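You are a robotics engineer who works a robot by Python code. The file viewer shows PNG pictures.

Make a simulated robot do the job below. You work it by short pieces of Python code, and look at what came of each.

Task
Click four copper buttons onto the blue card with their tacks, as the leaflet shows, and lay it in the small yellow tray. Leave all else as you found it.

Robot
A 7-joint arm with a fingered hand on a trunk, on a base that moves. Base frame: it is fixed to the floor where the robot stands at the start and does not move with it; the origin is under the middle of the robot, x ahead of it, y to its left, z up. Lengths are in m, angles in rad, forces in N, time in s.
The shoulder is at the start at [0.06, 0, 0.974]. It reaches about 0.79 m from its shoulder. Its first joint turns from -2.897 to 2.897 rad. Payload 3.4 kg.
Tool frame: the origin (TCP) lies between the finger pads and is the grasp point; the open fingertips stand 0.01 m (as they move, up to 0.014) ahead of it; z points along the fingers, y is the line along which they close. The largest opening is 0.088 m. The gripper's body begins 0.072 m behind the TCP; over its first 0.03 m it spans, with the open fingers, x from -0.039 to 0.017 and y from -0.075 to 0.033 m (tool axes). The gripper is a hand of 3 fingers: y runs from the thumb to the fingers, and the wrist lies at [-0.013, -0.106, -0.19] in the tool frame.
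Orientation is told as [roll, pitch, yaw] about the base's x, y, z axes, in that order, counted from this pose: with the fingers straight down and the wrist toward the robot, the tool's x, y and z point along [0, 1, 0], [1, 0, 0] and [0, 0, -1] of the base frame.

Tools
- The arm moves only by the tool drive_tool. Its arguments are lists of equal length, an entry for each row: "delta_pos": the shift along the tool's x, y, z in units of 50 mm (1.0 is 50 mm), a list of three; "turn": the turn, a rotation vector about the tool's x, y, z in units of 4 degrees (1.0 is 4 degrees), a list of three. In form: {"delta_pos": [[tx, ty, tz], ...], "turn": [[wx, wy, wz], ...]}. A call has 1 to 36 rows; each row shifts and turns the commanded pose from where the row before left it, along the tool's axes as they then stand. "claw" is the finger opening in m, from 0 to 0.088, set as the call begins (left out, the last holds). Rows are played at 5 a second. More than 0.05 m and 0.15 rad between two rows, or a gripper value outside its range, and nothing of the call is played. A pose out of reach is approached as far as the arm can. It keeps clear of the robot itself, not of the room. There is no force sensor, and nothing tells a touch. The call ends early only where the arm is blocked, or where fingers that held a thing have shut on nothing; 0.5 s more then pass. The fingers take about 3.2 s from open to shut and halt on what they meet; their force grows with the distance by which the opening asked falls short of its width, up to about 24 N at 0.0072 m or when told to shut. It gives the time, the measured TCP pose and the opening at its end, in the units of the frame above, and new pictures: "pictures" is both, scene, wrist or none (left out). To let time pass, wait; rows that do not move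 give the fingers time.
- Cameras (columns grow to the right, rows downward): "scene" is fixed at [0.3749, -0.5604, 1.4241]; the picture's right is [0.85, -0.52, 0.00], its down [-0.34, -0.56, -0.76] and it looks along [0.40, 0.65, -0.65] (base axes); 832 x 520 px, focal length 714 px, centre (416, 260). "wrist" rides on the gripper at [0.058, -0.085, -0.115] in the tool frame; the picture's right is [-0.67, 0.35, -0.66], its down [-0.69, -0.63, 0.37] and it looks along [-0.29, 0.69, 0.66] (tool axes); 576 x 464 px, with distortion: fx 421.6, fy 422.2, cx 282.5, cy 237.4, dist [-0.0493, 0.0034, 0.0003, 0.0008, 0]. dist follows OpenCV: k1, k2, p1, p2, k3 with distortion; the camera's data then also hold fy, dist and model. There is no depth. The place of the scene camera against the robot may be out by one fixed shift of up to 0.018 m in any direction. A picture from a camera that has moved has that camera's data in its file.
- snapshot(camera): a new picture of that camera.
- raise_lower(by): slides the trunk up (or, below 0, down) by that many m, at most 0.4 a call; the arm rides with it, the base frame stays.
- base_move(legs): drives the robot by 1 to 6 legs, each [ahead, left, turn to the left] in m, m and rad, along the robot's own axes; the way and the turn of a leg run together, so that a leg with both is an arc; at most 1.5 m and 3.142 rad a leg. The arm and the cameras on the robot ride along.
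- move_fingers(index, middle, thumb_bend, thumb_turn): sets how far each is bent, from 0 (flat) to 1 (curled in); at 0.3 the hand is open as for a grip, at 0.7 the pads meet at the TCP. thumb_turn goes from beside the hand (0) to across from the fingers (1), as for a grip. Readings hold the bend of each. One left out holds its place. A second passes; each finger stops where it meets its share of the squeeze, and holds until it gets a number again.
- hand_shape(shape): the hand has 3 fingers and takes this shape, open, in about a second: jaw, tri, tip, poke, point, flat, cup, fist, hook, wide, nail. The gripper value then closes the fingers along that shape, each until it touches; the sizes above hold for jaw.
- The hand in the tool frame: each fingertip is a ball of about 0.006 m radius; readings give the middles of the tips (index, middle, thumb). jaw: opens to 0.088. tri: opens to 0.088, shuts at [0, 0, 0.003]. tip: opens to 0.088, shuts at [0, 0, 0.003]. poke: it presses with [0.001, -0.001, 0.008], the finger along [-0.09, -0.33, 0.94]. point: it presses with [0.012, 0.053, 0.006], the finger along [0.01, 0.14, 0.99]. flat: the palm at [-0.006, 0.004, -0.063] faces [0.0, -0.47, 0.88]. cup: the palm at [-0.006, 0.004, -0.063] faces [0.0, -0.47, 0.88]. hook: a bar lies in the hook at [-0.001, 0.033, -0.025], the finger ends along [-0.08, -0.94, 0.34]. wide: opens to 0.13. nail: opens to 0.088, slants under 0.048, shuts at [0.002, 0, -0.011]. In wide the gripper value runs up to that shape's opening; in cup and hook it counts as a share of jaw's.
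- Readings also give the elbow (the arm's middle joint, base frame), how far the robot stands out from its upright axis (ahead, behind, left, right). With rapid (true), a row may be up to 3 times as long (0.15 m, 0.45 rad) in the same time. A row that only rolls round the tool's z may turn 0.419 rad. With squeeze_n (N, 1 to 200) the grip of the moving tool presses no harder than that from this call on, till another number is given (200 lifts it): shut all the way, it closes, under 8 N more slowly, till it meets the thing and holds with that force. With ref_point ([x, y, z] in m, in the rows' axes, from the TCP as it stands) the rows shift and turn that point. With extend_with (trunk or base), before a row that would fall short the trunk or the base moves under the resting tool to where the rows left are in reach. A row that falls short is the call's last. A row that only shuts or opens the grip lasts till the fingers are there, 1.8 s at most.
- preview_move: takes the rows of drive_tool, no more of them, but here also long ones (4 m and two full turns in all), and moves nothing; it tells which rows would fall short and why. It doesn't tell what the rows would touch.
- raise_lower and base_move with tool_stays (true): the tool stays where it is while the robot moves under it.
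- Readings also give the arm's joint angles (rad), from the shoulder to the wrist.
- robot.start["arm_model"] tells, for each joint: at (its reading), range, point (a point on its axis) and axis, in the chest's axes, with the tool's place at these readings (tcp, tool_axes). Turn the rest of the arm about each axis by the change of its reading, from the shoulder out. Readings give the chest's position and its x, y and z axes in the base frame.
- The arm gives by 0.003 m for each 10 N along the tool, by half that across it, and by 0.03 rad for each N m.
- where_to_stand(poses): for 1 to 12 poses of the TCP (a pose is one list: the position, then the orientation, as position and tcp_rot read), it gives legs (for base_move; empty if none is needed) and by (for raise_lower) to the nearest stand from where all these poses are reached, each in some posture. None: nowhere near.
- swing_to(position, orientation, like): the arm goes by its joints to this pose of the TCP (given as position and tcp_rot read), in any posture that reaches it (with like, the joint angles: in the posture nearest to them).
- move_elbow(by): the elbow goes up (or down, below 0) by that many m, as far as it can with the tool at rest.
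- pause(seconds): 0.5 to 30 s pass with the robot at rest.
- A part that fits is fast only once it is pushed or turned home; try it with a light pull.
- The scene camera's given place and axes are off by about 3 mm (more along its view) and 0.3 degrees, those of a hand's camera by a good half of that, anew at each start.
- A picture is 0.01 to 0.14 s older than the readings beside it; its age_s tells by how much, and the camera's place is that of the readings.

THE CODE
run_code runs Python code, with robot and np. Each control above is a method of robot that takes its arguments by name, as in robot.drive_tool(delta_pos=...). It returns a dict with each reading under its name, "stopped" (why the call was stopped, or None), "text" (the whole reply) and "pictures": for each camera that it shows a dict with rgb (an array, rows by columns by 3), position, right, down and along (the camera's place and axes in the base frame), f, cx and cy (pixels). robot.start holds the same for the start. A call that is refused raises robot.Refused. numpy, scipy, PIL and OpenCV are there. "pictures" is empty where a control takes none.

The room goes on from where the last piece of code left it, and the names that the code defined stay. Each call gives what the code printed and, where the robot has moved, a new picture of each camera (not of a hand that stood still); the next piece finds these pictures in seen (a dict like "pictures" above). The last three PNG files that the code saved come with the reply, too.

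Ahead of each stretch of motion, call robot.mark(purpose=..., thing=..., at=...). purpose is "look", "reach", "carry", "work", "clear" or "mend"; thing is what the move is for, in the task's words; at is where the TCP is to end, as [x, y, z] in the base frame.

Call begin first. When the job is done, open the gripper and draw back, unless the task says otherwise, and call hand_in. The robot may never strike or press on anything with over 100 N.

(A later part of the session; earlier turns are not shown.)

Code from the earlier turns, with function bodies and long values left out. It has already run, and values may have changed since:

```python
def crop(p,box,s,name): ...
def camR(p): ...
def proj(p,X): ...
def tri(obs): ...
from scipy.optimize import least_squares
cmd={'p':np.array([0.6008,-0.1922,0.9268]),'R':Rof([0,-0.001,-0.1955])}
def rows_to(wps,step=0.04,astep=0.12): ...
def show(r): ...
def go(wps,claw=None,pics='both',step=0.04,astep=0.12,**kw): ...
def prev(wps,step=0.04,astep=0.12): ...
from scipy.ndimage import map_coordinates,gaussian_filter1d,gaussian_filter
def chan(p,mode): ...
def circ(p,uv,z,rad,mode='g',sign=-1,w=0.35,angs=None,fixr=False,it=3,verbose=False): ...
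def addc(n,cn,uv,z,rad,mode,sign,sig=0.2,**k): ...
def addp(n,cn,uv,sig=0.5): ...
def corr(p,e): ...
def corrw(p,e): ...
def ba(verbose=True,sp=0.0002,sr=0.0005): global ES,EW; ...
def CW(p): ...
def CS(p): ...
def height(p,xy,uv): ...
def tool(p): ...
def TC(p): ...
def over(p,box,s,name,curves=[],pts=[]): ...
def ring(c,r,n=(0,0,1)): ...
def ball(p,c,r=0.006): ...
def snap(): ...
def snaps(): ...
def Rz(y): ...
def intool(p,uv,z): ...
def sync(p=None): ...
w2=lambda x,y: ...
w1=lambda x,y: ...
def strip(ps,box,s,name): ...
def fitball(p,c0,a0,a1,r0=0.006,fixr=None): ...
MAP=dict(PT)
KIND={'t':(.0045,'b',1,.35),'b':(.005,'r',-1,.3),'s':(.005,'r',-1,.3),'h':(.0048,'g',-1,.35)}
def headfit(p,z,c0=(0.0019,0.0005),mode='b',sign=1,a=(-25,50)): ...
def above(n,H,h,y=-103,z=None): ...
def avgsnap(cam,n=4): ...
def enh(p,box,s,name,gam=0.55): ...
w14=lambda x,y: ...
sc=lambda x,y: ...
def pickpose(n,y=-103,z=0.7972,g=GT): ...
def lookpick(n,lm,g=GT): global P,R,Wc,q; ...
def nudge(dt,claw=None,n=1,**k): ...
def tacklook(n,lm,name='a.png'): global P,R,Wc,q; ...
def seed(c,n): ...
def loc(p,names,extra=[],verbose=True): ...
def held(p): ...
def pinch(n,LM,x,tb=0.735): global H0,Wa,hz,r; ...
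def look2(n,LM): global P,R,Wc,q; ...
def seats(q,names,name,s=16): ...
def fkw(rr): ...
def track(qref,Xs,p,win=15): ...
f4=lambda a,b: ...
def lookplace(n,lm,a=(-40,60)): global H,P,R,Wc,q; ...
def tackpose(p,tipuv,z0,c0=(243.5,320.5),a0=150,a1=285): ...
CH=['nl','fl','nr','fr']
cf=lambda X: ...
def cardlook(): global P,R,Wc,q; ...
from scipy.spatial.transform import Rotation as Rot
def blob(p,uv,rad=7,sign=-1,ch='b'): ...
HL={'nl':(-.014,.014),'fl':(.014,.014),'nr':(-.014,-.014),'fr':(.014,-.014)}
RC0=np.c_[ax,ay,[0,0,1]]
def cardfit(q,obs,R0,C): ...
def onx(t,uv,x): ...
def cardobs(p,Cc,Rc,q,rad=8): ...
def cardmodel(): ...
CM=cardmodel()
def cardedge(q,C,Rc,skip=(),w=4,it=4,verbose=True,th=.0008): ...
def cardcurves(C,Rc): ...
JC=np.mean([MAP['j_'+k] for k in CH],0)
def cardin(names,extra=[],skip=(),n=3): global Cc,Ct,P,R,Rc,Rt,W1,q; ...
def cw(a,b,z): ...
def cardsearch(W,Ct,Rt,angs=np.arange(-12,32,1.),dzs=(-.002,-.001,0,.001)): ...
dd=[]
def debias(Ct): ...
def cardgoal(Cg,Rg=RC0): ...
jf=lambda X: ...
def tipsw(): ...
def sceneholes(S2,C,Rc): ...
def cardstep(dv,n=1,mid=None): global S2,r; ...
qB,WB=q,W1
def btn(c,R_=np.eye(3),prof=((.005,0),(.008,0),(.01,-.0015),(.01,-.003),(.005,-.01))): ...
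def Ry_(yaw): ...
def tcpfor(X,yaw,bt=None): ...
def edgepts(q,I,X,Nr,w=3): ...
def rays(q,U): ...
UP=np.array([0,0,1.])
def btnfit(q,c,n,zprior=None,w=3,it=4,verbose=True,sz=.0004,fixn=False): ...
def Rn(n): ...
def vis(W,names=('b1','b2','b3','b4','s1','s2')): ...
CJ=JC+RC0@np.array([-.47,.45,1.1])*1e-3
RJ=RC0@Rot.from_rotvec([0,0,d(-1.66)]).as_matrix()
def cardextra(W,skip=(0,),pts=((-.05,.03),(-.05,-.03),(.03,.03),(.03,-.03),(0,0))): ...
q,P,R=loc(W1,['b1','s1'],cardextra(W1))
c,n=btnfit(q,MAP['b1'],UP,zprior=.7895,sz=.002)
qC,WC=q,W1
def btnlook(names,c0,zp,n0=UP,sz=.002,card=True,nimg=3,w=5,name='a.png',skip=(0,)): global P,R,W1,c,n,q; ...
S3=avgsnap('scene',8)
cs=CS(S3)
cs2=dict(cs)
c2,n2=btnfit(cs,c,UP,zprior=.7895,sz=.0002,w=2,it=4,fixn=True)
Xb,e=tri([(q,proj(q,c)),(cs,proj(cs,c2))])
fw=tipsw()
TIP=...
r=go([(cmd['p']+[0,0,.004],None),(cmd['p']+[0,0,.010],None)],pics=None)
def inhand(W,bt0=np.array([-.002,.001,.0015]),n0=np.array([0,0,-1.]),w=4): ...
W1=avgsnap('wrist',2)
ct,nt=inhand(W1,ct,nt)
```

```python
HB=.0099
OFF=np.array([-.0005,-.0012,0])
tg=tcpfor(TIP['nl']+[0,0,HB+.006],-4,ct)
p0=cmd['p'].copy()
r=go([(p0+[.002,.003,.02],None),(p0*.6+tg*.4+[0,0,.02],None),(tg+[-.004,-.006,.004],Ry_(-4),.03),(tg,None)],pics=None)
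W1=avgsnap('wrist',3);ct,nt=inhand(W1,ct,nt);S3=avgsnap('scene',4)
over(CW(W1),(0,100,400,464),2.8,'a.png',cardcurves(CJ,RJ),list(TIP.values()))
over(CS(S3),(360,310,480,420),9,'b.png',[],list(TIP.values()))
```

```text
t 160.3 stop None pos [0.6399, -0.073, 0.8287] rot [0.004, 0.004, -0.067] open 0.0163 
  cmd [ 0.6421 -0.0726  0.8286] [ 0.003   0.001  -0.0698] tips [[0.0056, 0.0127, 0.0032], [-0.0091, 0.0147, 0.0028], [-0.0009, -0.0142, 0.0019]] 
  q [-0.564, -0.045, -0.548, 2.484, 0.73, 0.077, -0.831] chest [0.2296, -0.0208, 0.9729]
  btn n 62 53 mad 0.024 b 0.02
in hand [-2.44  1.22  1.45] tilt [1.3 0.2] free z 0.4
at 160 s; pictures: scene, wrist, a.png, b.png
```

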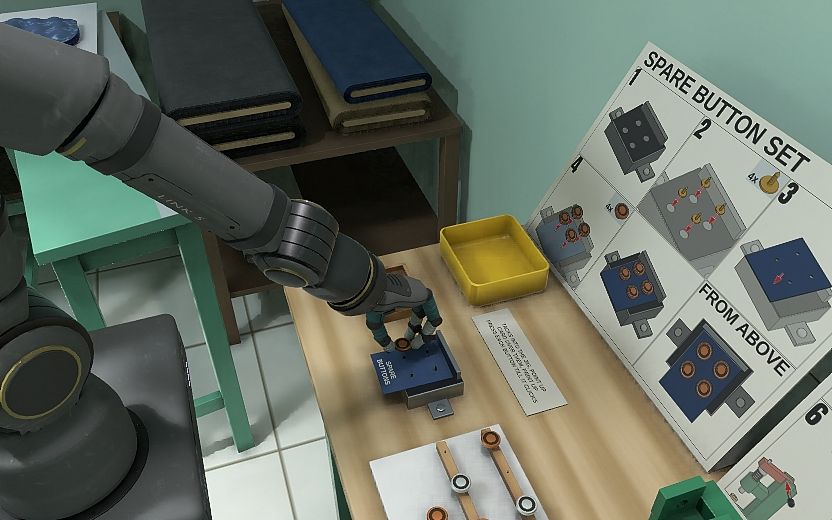

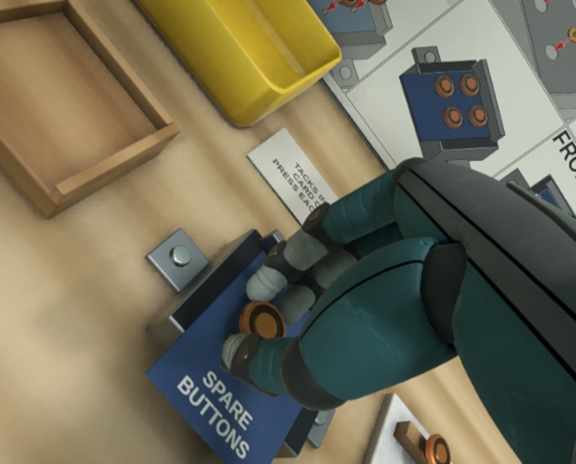

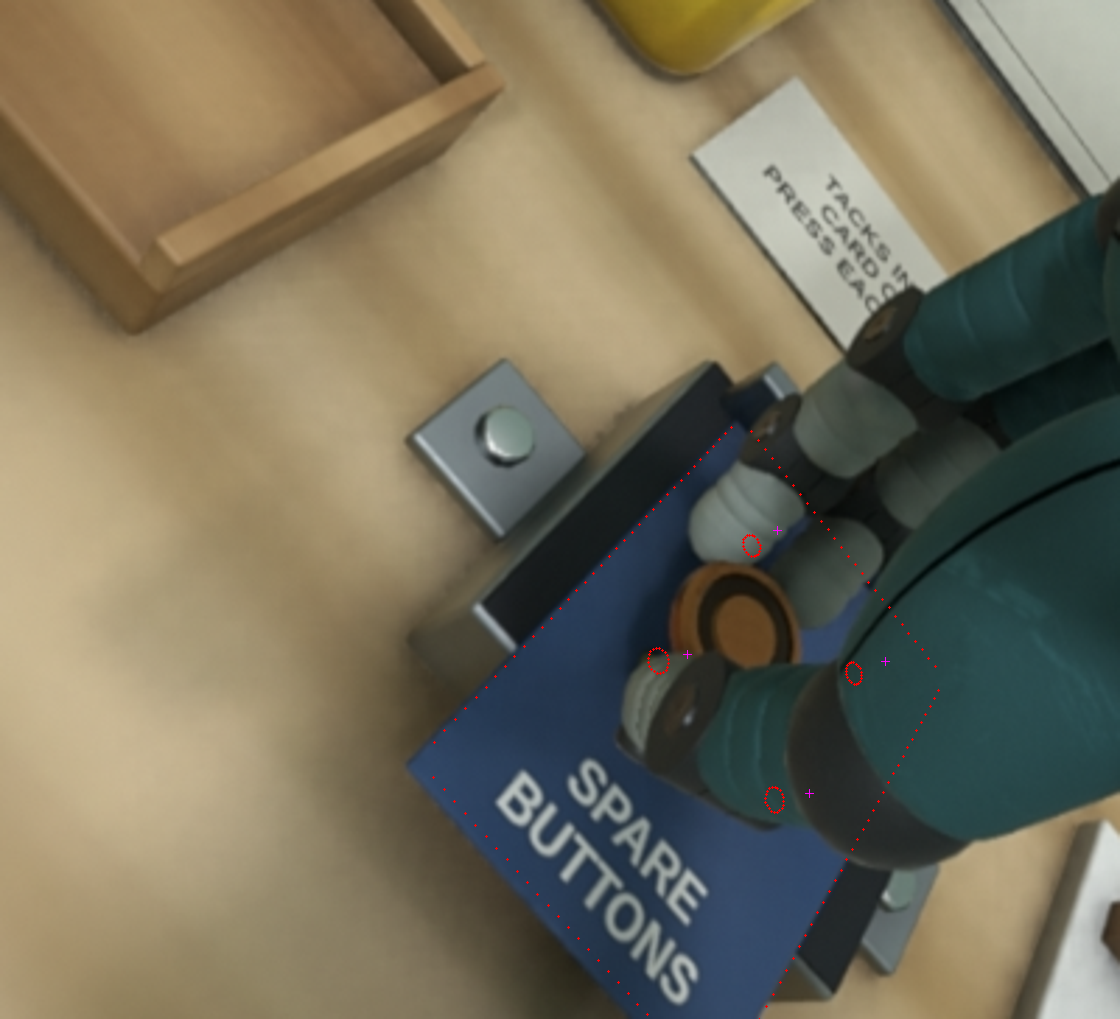

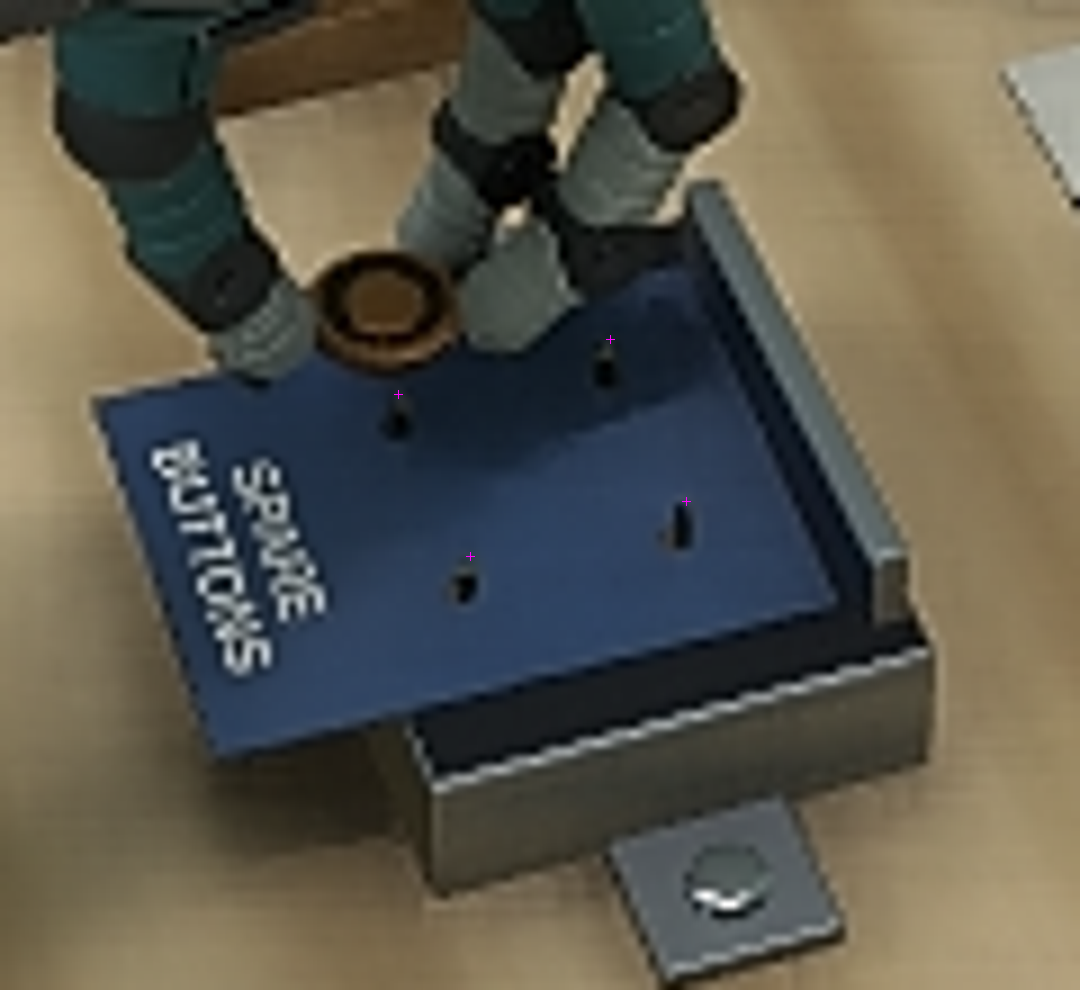

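```python
def cardmeas(q,C,Rc,w=5,th=.0008):
    a=q['rgb'].astype(float);I=(a[...,2]-a[...,0])/(a.sum(2)/3+12)*70
    pts,nr,kind=CM;m=kind>0;pts,nr,kind=pts[m],nr[m],kind[m]
    cam=Rc.T@(q['position']-C);pp=pts.copy();pp[((cam-pts)*nr).sum(1)>0,2]=-th
    U=proj(q,C+pp@Rc.T);tg=np.cross(nr,[0,0,1]);T=proj(q,C+(pp+1e-4*tg)@Rc.T)-U;T/=np.linalg.norm(T,axis=1)[:,None]
    N=np.c_[-T[:,1],T[:,0]];O=proj(q,C+(pp+1e-4*nr)@Rc.T)-U;N*=np.sign((N*O).sum(1))[:,None]
    ss=np.arange(-w-3,w+3.01,.1);keep=[];E=[]
    for j in range(len(U)):
        L=U[j]+ss[:,None]*N[j]
        if L.min()<0 or L[:,0].max()>I.shape[1]-1 or L[:,1].max()>I.shape[0]-1:continue
        v=map_coordinates(I,[L[:,1],L[:,0]],order=1);g=-gaussian_filter1d(v,7,order=1,mode='nearest')*10;g[:30]=0;g[-30:]=0;k=g.argmax()
        if 30<k<len(ss)-31 and g[k]>5 and v[k-30]>30:keep.append(j);E.append(L[k])
    keep=np.array(keep,int);return pp[keep],nr[keep],N[keep],np.array(E).reshape(-1,2),kind[keep]
def circobs(cq,names):
    o=[]
    for nm in names:
        rad,mode,sg,w=KIND[nm[0]]
        try:u,_,rr=circ(cq,seed(cq,nm),MAP[nm][2],rad,mode,sg,w=w,it=2)
        except Exception:continue
        if abs(rr-rad)<.0005:o.append((MAP[nm].copy(),u))
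    return o
rob=lambda x,fs:np.sign(x)*np.sqrt(np.log1p((x/fs)**2))*fs
tB={k:np.array([95+u[0]/7-.5,175+u[1]/7-.5]) for k,u in {'fr':(528,168),'fl':(208,580),'nr':(992,502),'nl':(745,935)}.items()}
tC={k:np.array([130+u[0]/8-.5,30+u[1]/8-.5]) for k,u in {'nl':(283,291),'fl':(628,187),'nr':(642,769),'fr':(947,618)}.items()}
VW=[dict(q=qB,t=tB,o=circobs(qB,['b1old','b2','b3','s1'])),dict(q=qC,t=tC,o=circobs(qC,['b1','s1'])),dict(q=CS(S3),t={},o=[],fix=True)]
for v in VW:v['m']=cardmeas(v['q'],CJ,RJ,w=3)
def unpack(x):
    C=CJ+x[:3];Rc=RJ@Rot.from_rotvec([0,0,x[3]]).as_matrix();T={k:TIP[k]+np.r_[x[6+2*i:8+2*i],x[5]] for i,k in enumerate(CH)};return C,Rc,x[4],T
def fba(x,rep=False):
    C,Rc,gr,T=unpack(x);out=[x[2:3]/.0003,x[5:6]/.0003,x[6:14]/.0005,[x[6:14:2].mean()/.0002,x[7:14:2].mean()/.0002]]
    for i,v in enumerate(VW):
        e=x[14+7*i:21+7*i];qq=v['q'] if v.get('fix') else corrw(v['q'],e[:6]);pp,nr,N,E,kd=v['m']
        re=((proj(qq,C+(pp+gr*nr)@Rc.T)+(np.mean(dd,0) if v.get('fix') else 0)-E)*N).sum(1)+e[6]
        rt=np.array([proj(qq,T[k])-u for k,u in v['t'].items()]).ravel();ro=np.array([proj(qq,X)-u for X,u in v['o']]).ravel()
        out+=[rob(re,.4)/1.5,rt/.4,rob(ro,.5)/.3,e[:3]/.001,e[3:6]/.003,e[6:]/.4]
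        if rep:print(i,np.bincount(kd,minlength=5)[1:],[np.median(re[kd==k]).round(2) for k in range(1,5) if (kd==k).any()],rt.round(2),ro.round(2),e[6].round(2))
    return np.concatenate(out)
s=least_squares(fba,np.zeros(35),x_scale=np.r_[[1e-3]*3,.02,[1e-3]*10,([1e-3]*6+[1])*3]);fba(s.x,True)
CJ2,RJ2,GR,TIP2=unpack(s.x);print(jf(CJ2),np.degrees(s.x[3]),GR,{k:jf(v) for k,v in TIP2.items()})
```

```text
0 [16  5 35 38] [np.float64(0.19), np.float64(0.74), np.float64(-0.03), np.float64(0.0)] [ 0.09 -0.04 -0.07  0.06 -0.03 -0.07  0.06 -0.05] [ 0.03  0.4   0.01  0.01 -0.02 -0.06 -0.02 -0.12] -0.12
1 [ 2 28 38 38] [np.float64(-1.0), np.float64(-0.03), np.float64(-0.14), np.float64(-0.01)] [-0.02 -0.13  0.04  0.05 -0.08 -0.08  0.02 -0.17] [ 0.07  0.22 -0.09 -0.11] 0.22
2 [ 0 28 25 38] [np.float64(0.41), np.float64(1.03), np.float64(-0.52)] [] [] 0.02
[-0.48  0.28  0.98] -0.27203749710609415 0.0005522022316462397 {'nl': array([-14.18,  14.26,   7.56]), 'fl': array([14.04, 14.38,  7.56]), 'nr': array([-14.4 , -14.03,   7.56]), 'fr': array([ 14.12, -14.13,   7.56])}
at 160 s; pictures: none, as the robot has not moved
```

```python
CJ,RJ,TIP=CJ2,RJ2,TIP2
def locc(W,names=[],tips={},verbose=True):
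    c0=CW(W);o=circobs(c0,names)+[(TIP[k],np.array(u)) for k,u in tips.items()];x=np.zeros(7)
    for w in (6,2.5):
        pp,nr,N,E,kd=cardmeas(corrw(c0,x[:6]),CJ,RJ,w=w)
        def f(e,rep=False):
            qq=corrw(c0,e[:6]);re=((proj(qq,CJ+(pp+GR*nr)@RJ.T)-E)*N).sum(1)+e[6];ro=np.array([proj(qq,X)-u for X,u in o]).ravel()
            if rep:print('  edges',np.bincount(kd,minlength=5)[1:],[float(np.median(re[kd==k]).round(2)) for k in range(1,5) if (kd==k).any()],ro.round(2),'bias',e[6].round(2),'corr',(e[:6]*1e3).round(1))
            return np.r_[rob(re,.4 if w<3 else 1.)/1.2,rob(ro,.5)/.25,e[:3]/.0008,e[3:6]/.002,e[6]/.3]
        x=least_squares(f,x,x_scale=[1e-3]*6+[1]).x
    if verbose:f(x,True)
    q=corrw(c0,x[:6]);t=TC(W);R=camR(q)@camR(t).T;P=q['position']-R@t['position']
    if verbose:print('locc',P,'minus cmd',((P-cmd['p'])*1e3).round(2))
    return q,P,R
def aim(k,names=[],scene=True,tips={}):
    global W1,S3,q,P,R,ct,nt,err
    W1=avgsnap('wrist',3);ct,nt=inhand(W1,ct,nt);q,P,R=locc(W1,names,tips)
    c=P+R@ct;n=R@nt;err=c-HB*n-TIP[k];print('bottom - tip (jig axes)',(err@RC0*1e3).round(2),'tilt',np.degrees(n@RC0)[:2].round(1))
    S3=avgsnap('scene',5);cs=CS(S3)
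    if scene:
        try:
            c2,_=btnfit(cs,c,n,zprior=c[2],sz=.0002,w=2,it=4,fixn=True)
            Xb,e=tri([(q,proj(q,c)),(cs,proj(cs,c2)-np.mean(dd,0))]);err2=Xb-HB*n-TIP[k]
            print('two cams',(err2@RC0*1e3).round(2),e,'tool',(R.T@(Xb-P)*1e3).round(2))
        except Exception as e:print('scene fail')
    qq=dict(q);qq['rgb']=(255*(q['rgb']/255.)**.7).astype(np.uint8)
    over(qq,(130,200,360,440),4.5,'a.png',[CJ+CM[0][CM[2]>0]@RJ.T],list(TIP.values()))
    over(cs,(360,310,480,420),8,'b.png',[],list(TIP.values()))
aim('nl',['b4'])
```

```text
btn n 62 53 mad 0.023 b 0.02
in hand [-2.44  1.2   1.43] tilt [1.2 0.2] free z 0.38
  edges [ 0 20 38 13] [-0.01, -0.07, -0.24] [] bias 0.12 corr [ 0.8 -0.3  0.2 -0.3 -0.7  0.2]
locc [ 0.6405 -0.0724  0.8293] minus cmd [-1.58  0.24  0.7 ]
bottom - tip (jig axes) [-1.58  1.05  7.07] tilt [0.2 1.1]
  btn n 90 77 mad 0.112 b 0.18
two cams [-1.39  0.88  6.7 ] [0.0001, 0.0001] tool [-2.63  1.36  1.8 ]
at 160 s; pictures: a.png, b.png
```

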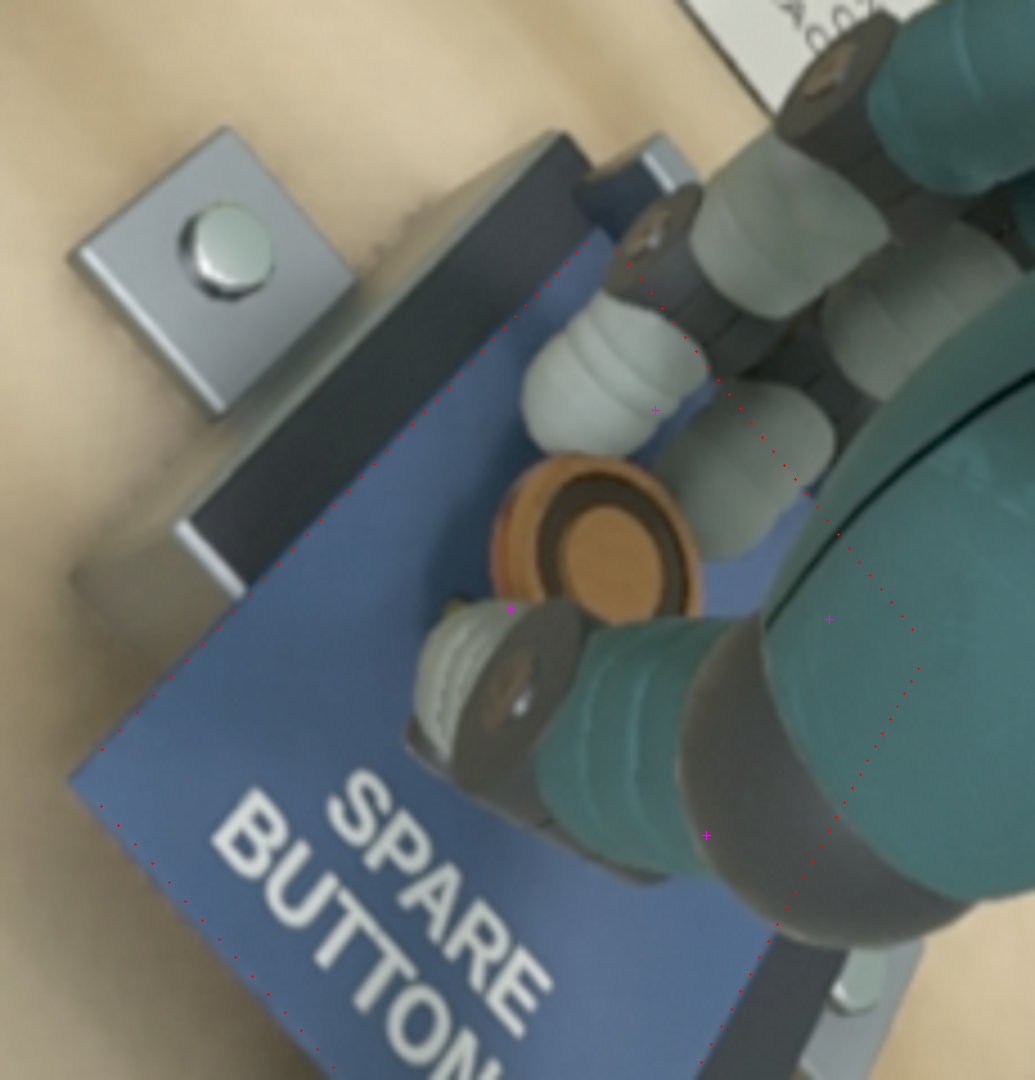

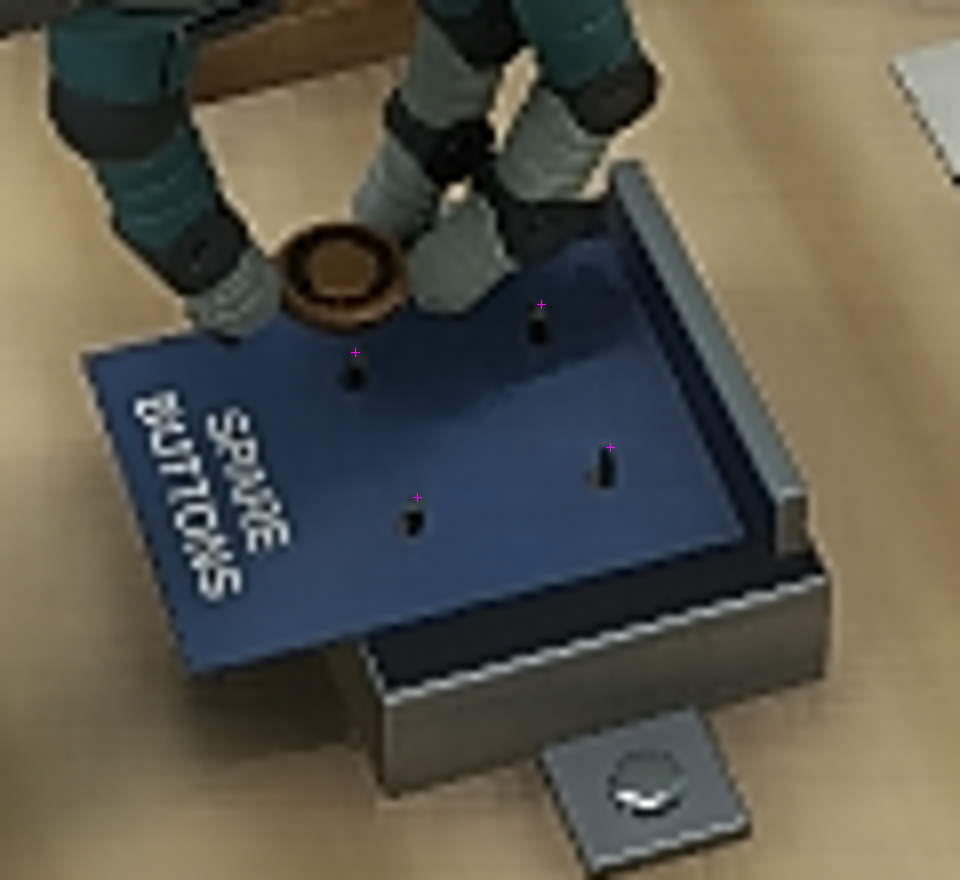

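```python
def jstep(*dvs,**k):
    global r
    p0=cmd['p'].copy();r=go([(p0+RC0@np.array(v)*1e-3,None) for v in dvs],pics=None,**k)
ct=np.array([-.00255,.0013,.00165])
jstep([1.45,-.95,-3],[1.45,-.95,-5.9])
aim('nl')
```

```text
t 161.3 stop None pos [0.6415, -0.0743, 0.8252] rot [0.003, 0.005, -0.065] open 0.0163 
  cmd [ 0.6433 -0.0739  0.8227] [ 0.003   0.001  -0.0698] tips [[0.0056, 0.0127, 0.0032], [-0.0091, 0.0147, 0.0028], [-0.0009, -0.0142, 0.0019]] 
  q [-0.628, -0.016, -0.621, 2.478, 1.051, 0.079, -1.15] chest [0.2296, -0.0208, 0.9729]
  btn n 63 53 mad 0.025 b 0.02
in hand [-2.53  1.36  1.63] tilt [1.4 0.2] free z 0.48
  edges [ 0 19 38 13] [0.02, -0.02, -0.74] [] bias 0.04 corr [-0.2  0.8 -0.6  0.9  0.4  0.3]
locc [ 0.6424 -0.0739  0.8245] minus cmd [-0.95 -0.07  1.84]
bottom - tip (jig axes) [ 0.72 -0.16  2.11] tilt [0.2 1.2]
  btn n 90 67 mad 0.11 b 0.09
two cams [ 0.97 -0.37  1.62] [0.0001, 0.0001] tool [-2.78  1.57  2.11]
at 161 s; pictures: scene, wrist, a.png, b.png
```

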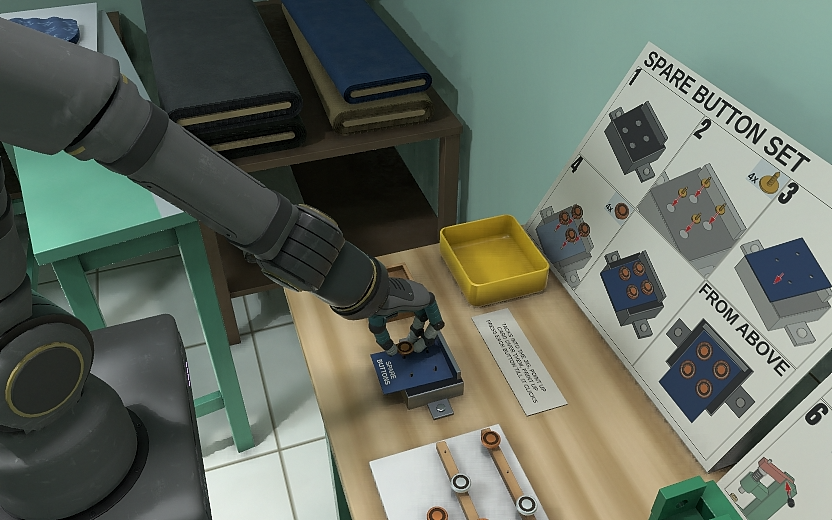

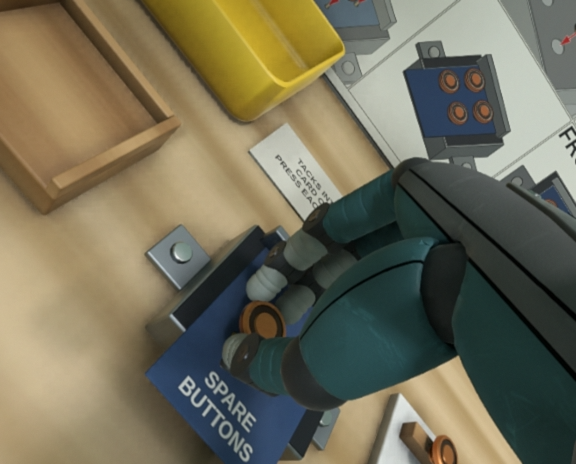

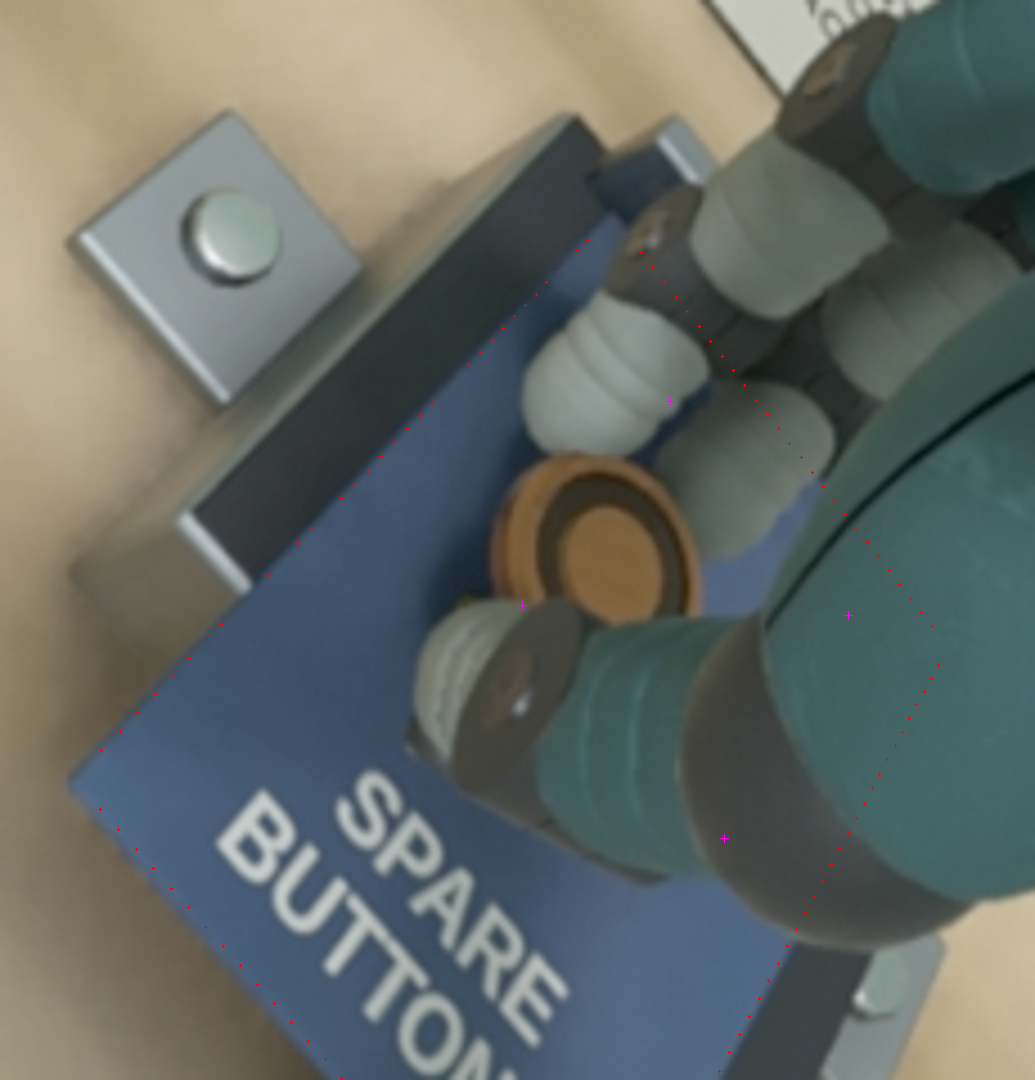

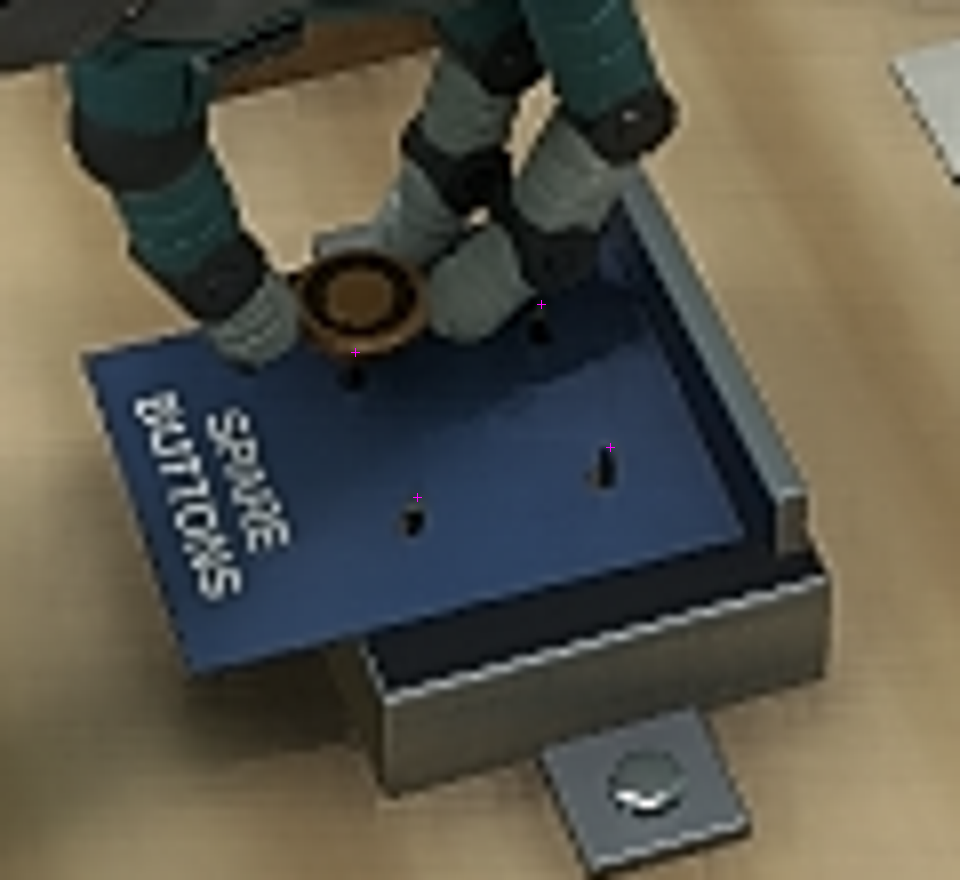

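```python
ct=np.array([-.00265,.00145,.00185])
jstep([-.75,.25,-1.2],[-.75,.25,-4.2])
aim('nl')
```

```text
t 162.1 stop None pos [0.6404, -0.0749, 0.8199] rot [0.002, 0.006, -0.067] open 0.0163 
  cmd [ 0.6427 -0.0735  0.8185] [ 0.003   0.001  -0.0698] tips [[0.0056, 0.0127, 0.0032], [-0.0091, 0.0147, 0.0028], [-0.0009, -0.0142, 0.0019]] 
  q [-0.637, -0.003, -0.63, 2.484, 1.262, 0.077, -1.358] chest [0.2296, -0.0208, 0.9729]
  btn n 63 53 mad 0.026 b 0.02
in hand [-2.63  1.5   1.82] tilt [1.5 0.1] free z 0.31
  edges [ 0 20 36 12] [0.11, 0.07, -0.1] [] bias -0.03 corr [-0.5  1.1 -0.7  1.1  0.6  0.1]
locc [ 0.6417 -0.0738  0.8195] minus cmd [-0.99 -0.38  1.05]
bottom - tip (jig axes) [ 0.13 -0.31 -3.09] tilt [0.4 1.3]
  btn n 90 64 mad 0.099 b 0.17
two cams [-0.38 -0.09 -2.53] [0.0001, 0.0001] tool [-2.33  1.03  1.26]
at 162 s; pictures: scene, wrist, a.png, b.png
```

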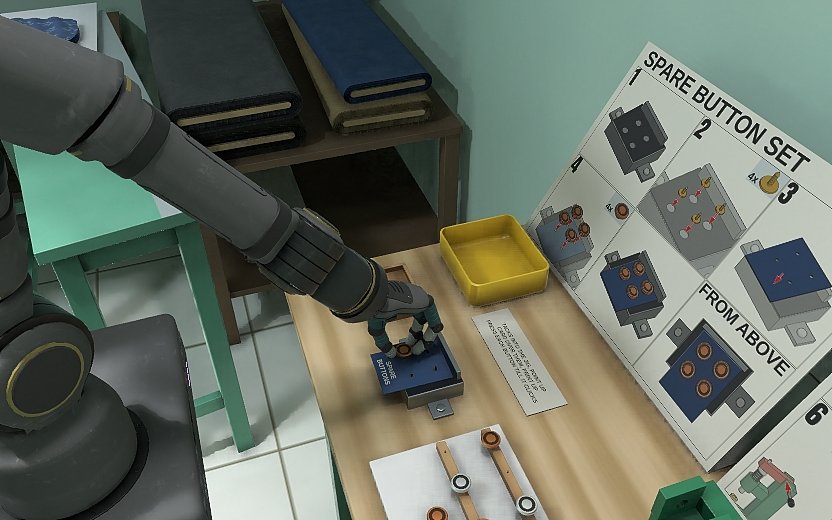

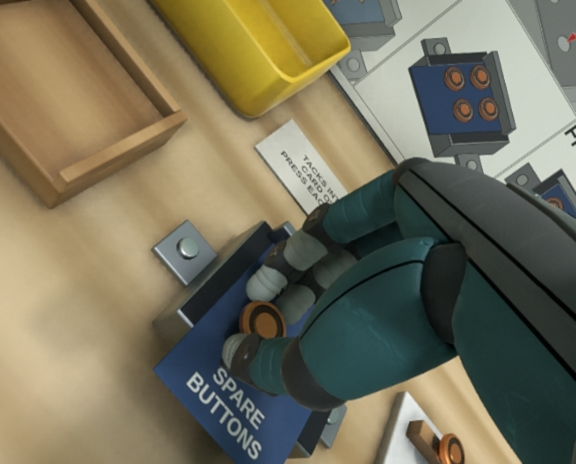

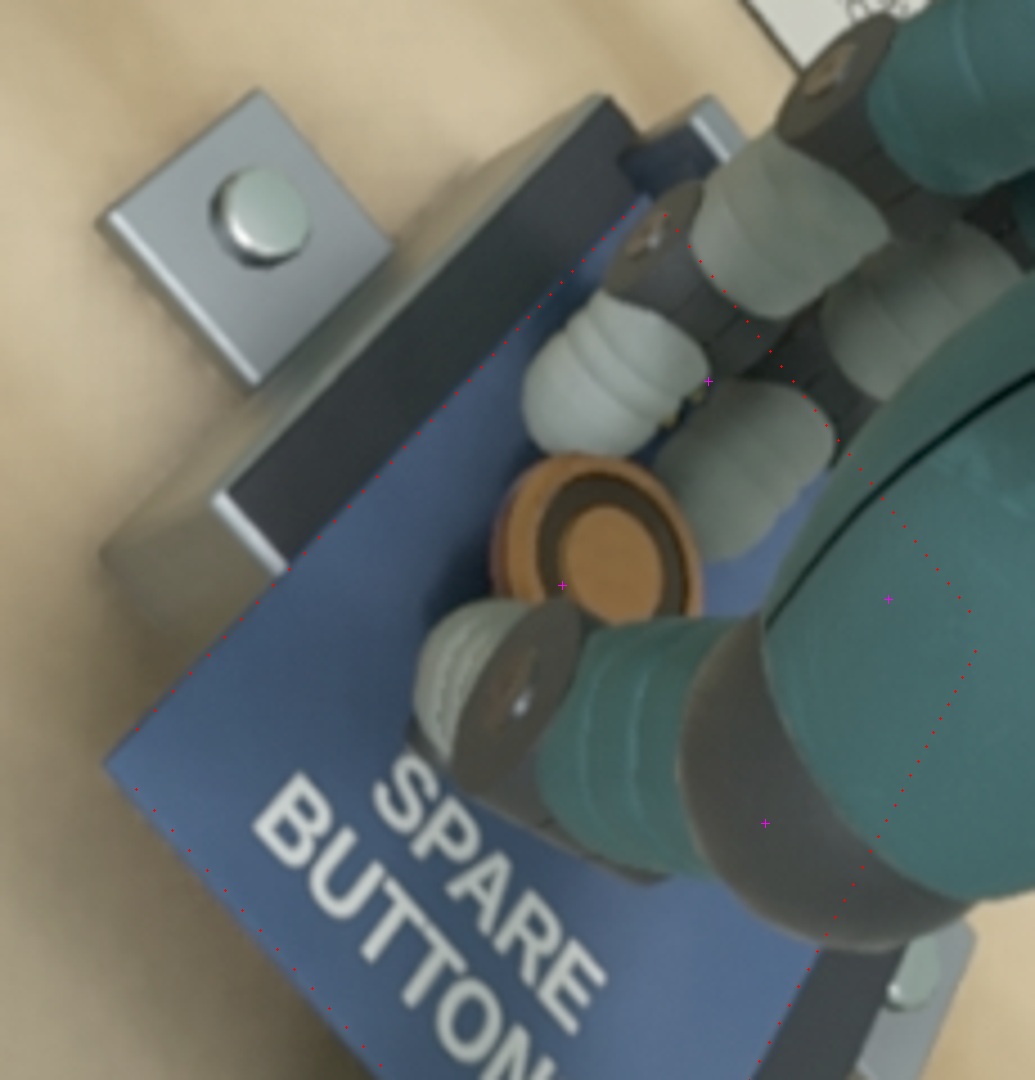

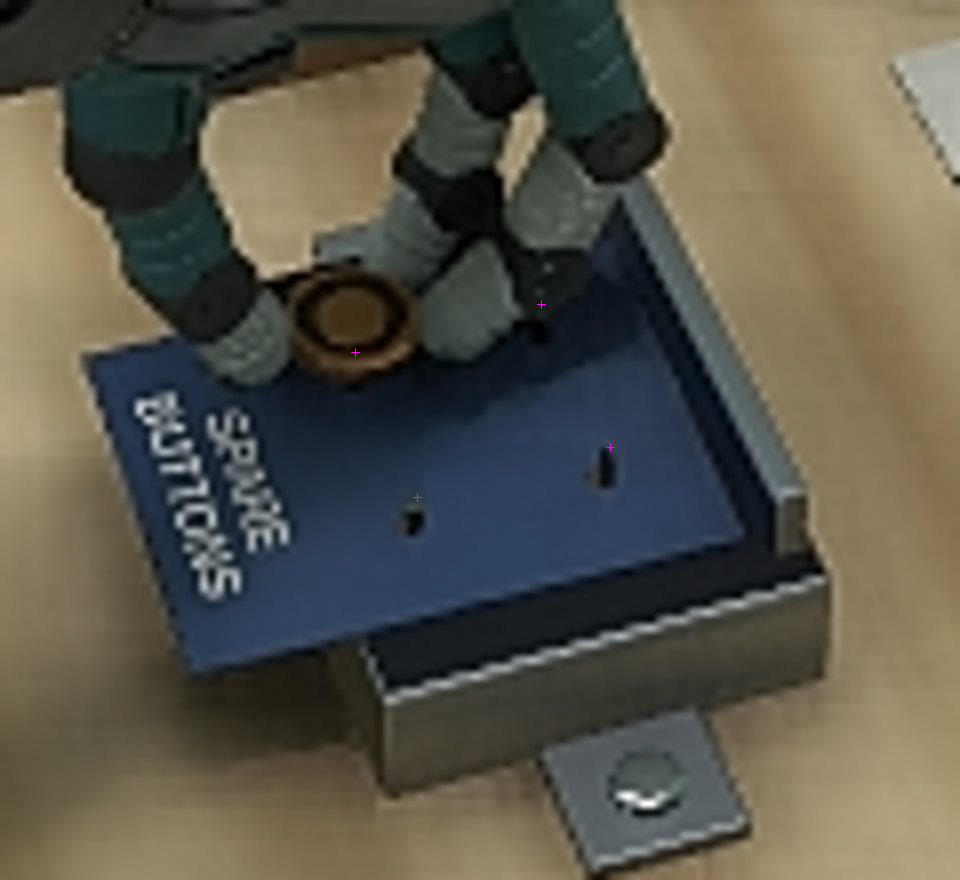

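```python
ct=np.array([-.00255,.0014,.0017])
jstep([0,.15,-1.6])
aim('nl')
```

```text
t 163.1 stop None pos [0.6409, -0.0754, 0.8189] rot [0.005, 0.003, -0.066] open 0.0163 
  cmd [ 0.6427 -0.0733  0.8169] [ 0.003   0.001  -0.0698] tips [[0.0056, 0.0127, 0.0032], [-0.0091, 0.0147, 0.0028], [-0.0009, -0.0142, 0.0019]] 
  q [-0.634, 0.005, -0.63, 2.485, 1.405, 0.08, -1.499] chest [0.2296, -0.0208, 0.9729]
  btn n 62 53 mad 0.026 b 0.02
in hand [-2.55  1.39  1.68] tilt [1.5 0.2] free z 0.21
  edges [ 0 20 35 11] [0.01, 0.05, -0.81] [] bias 0.05 corr [ 0.8  0.9 -0.3  0.9 -0.5  0.5]
locc [ 0.6417 -0.0735  0.8185] minus cmd [-1.01 -0.21  1.62]
bottom - tip (jig axes) [-0.01  0.07 -3.97] tilt [0.2 1.3]
  btn n 90 83 mad 0.092 b 0.12
two cams [ 0.04 -0.14 -4.41] [0.0002, 0.0002] tool [-2.77  1.42  2.12]
at 163 s; pictures: scene, wrist, a.png, b.png
```

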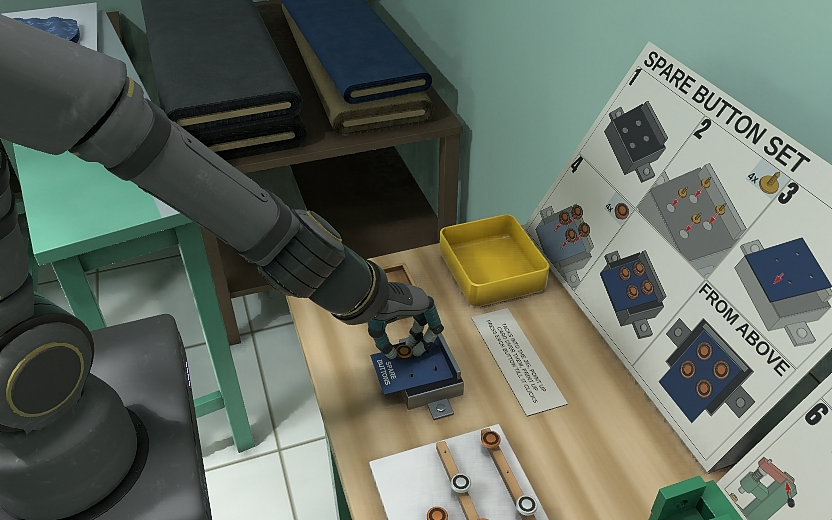

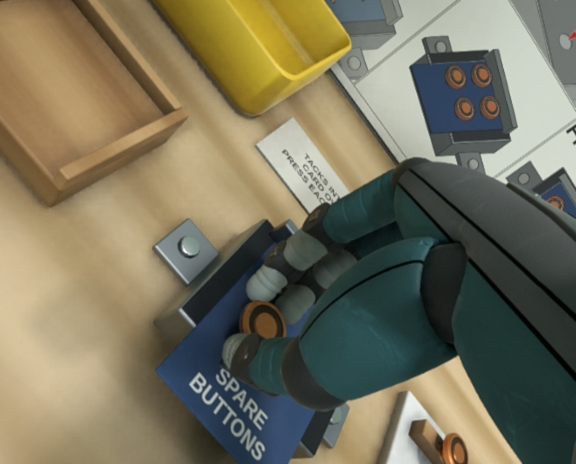

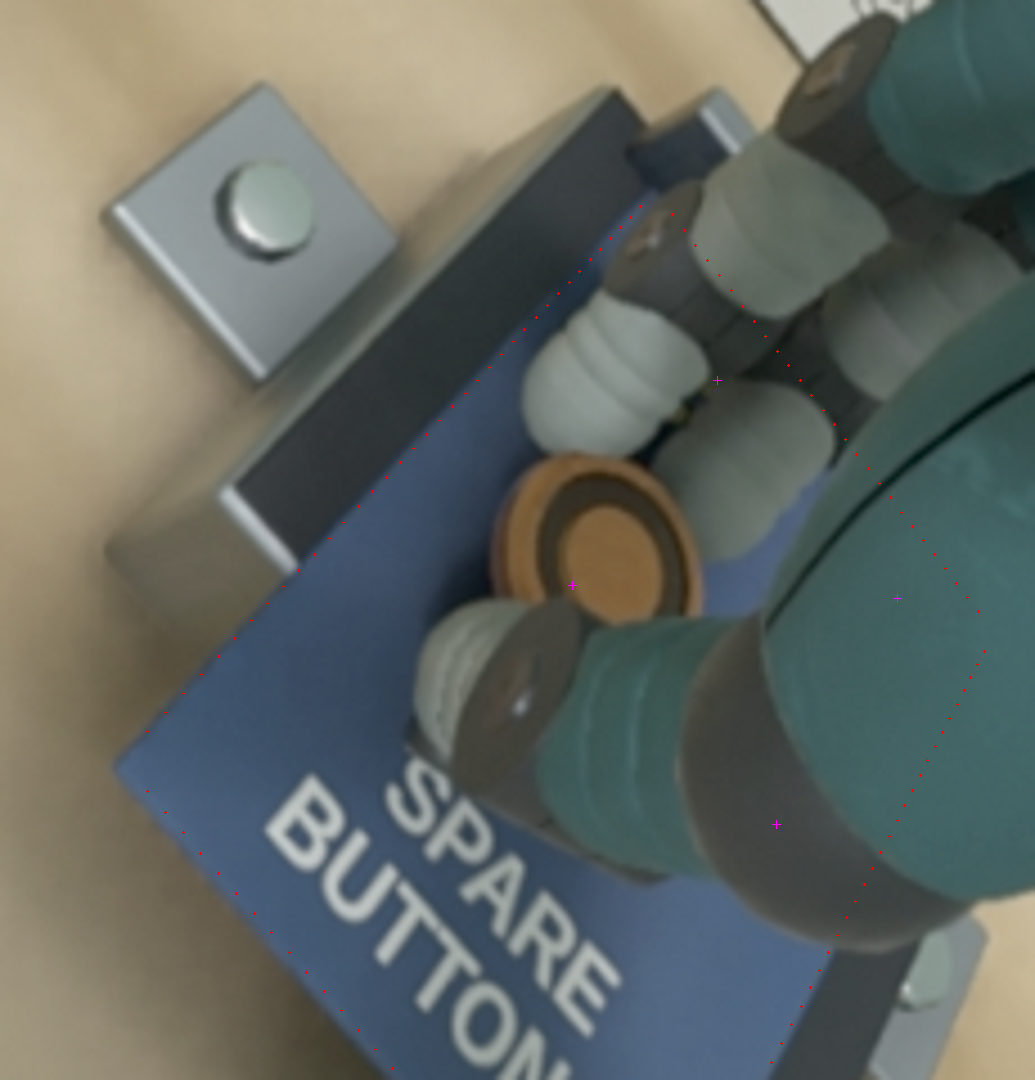

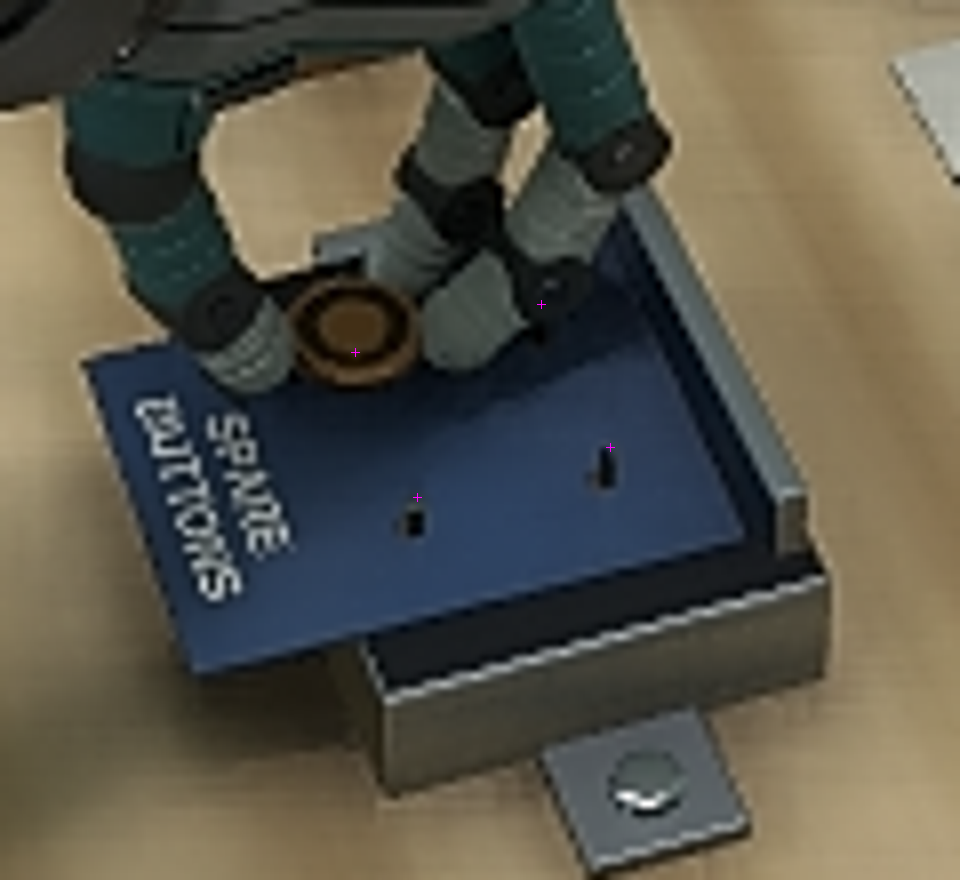

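```python
robot.mark(purpose='clear',thing='copper button',at=list(cmd['p']+[0,0,.016]))
jstep([0,0,0],[0,0,0],[0,0,5],[0,0,16],claw=.024,squeeze_n=8)
def restlook(ks,names=[],tips={},z0=.8165):
    global W1,S3,q,P,R
    W1=avgsnap('wrist',3);q,P,R=locc(W1,names,tips);S3=avgsnap('scene',5);cs=CS(S3);out={}
    for k in ks:
        try:
            c0=np.r_[TIP[k][:2],z0];c,n=btnfit(q,c0,UP,zprior=z0,sz=.0003,w=5,it=3,verbose=False);c,n=btnfit(q,c,n,zprior=z0,sz=.004,w=2,it=4)
            print(k,'wrist',jf(c)-np.r_[jf(TIP[k])[:2],0],'tilt',np.degrees(n@RC0)[:2].round(1));out[k]=(c,n)
            c2,_=btnfit(cs,c,n,zprior=c[2],sz=.0002,w=2,it=4,fixn=True)
            Xb,e=tri([(q,proj(q,c)),(cs,proj(cs,c2)-np.mean(dd,0))]);print(k,'two cams',jf(Xb)-np.r_[jf(TIP[k])[:2],0],e)
        except Exception as e:print(k,'fail')
    qq=dict(q);qq['rgb']=(255*(q['rgb']/255.)**.7).astype(np.uint8)
    over(qq,(130,200,360,440),4.5,'a.png',[CJ+CM[0][CM[2]>0]@RJ.T],list(TIP.values()))
    over(cs,(360,310,480,420),8,'b.png',[],list(TIP.values()));return out
o=restlook(['nl'])
```

```text
t 165.2 stop None pos [0.6417, -0.0742, 0.8323] rot [0.007, 0.001, -0.066] open 0.0236 
  cmd [ 0.6427 -0.0733  0.8329] [ 0.003   0.001  -0.0698] tips [[0.005, 0.0179, 0.0023], [-0.0103, 0.0175, 0.003], [0.0001, -0.0184, 0.003]] 
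  q [-0.607, -0.052, -0.595, 2.475, 0.618, 0.087, -0.723] chest [0.2296, -0.0208, 0.9729]
  edges [ 0  0 38 12] [0.13, -0.17] [] bias 0.03 corr [ 0.2  0.9 -0.4  1.1 -0.1  0. ]
locc [ 0.6405 -0.073   0.8323] minus cmd [-2.17  0.3  -0.59]
  btn n 67 46 mad 0.039 b 0.01
nl wrist [-2.76  0.16 11.93] tilt [-49.5  24.8]
  btn n 59 27 mad 0.173 b -0.2
nl two cams [-2.63  0.18 11.94] [0.0001, 0.0001]
at 165 s; pictures: scene, wrist, a.png, b.png
```

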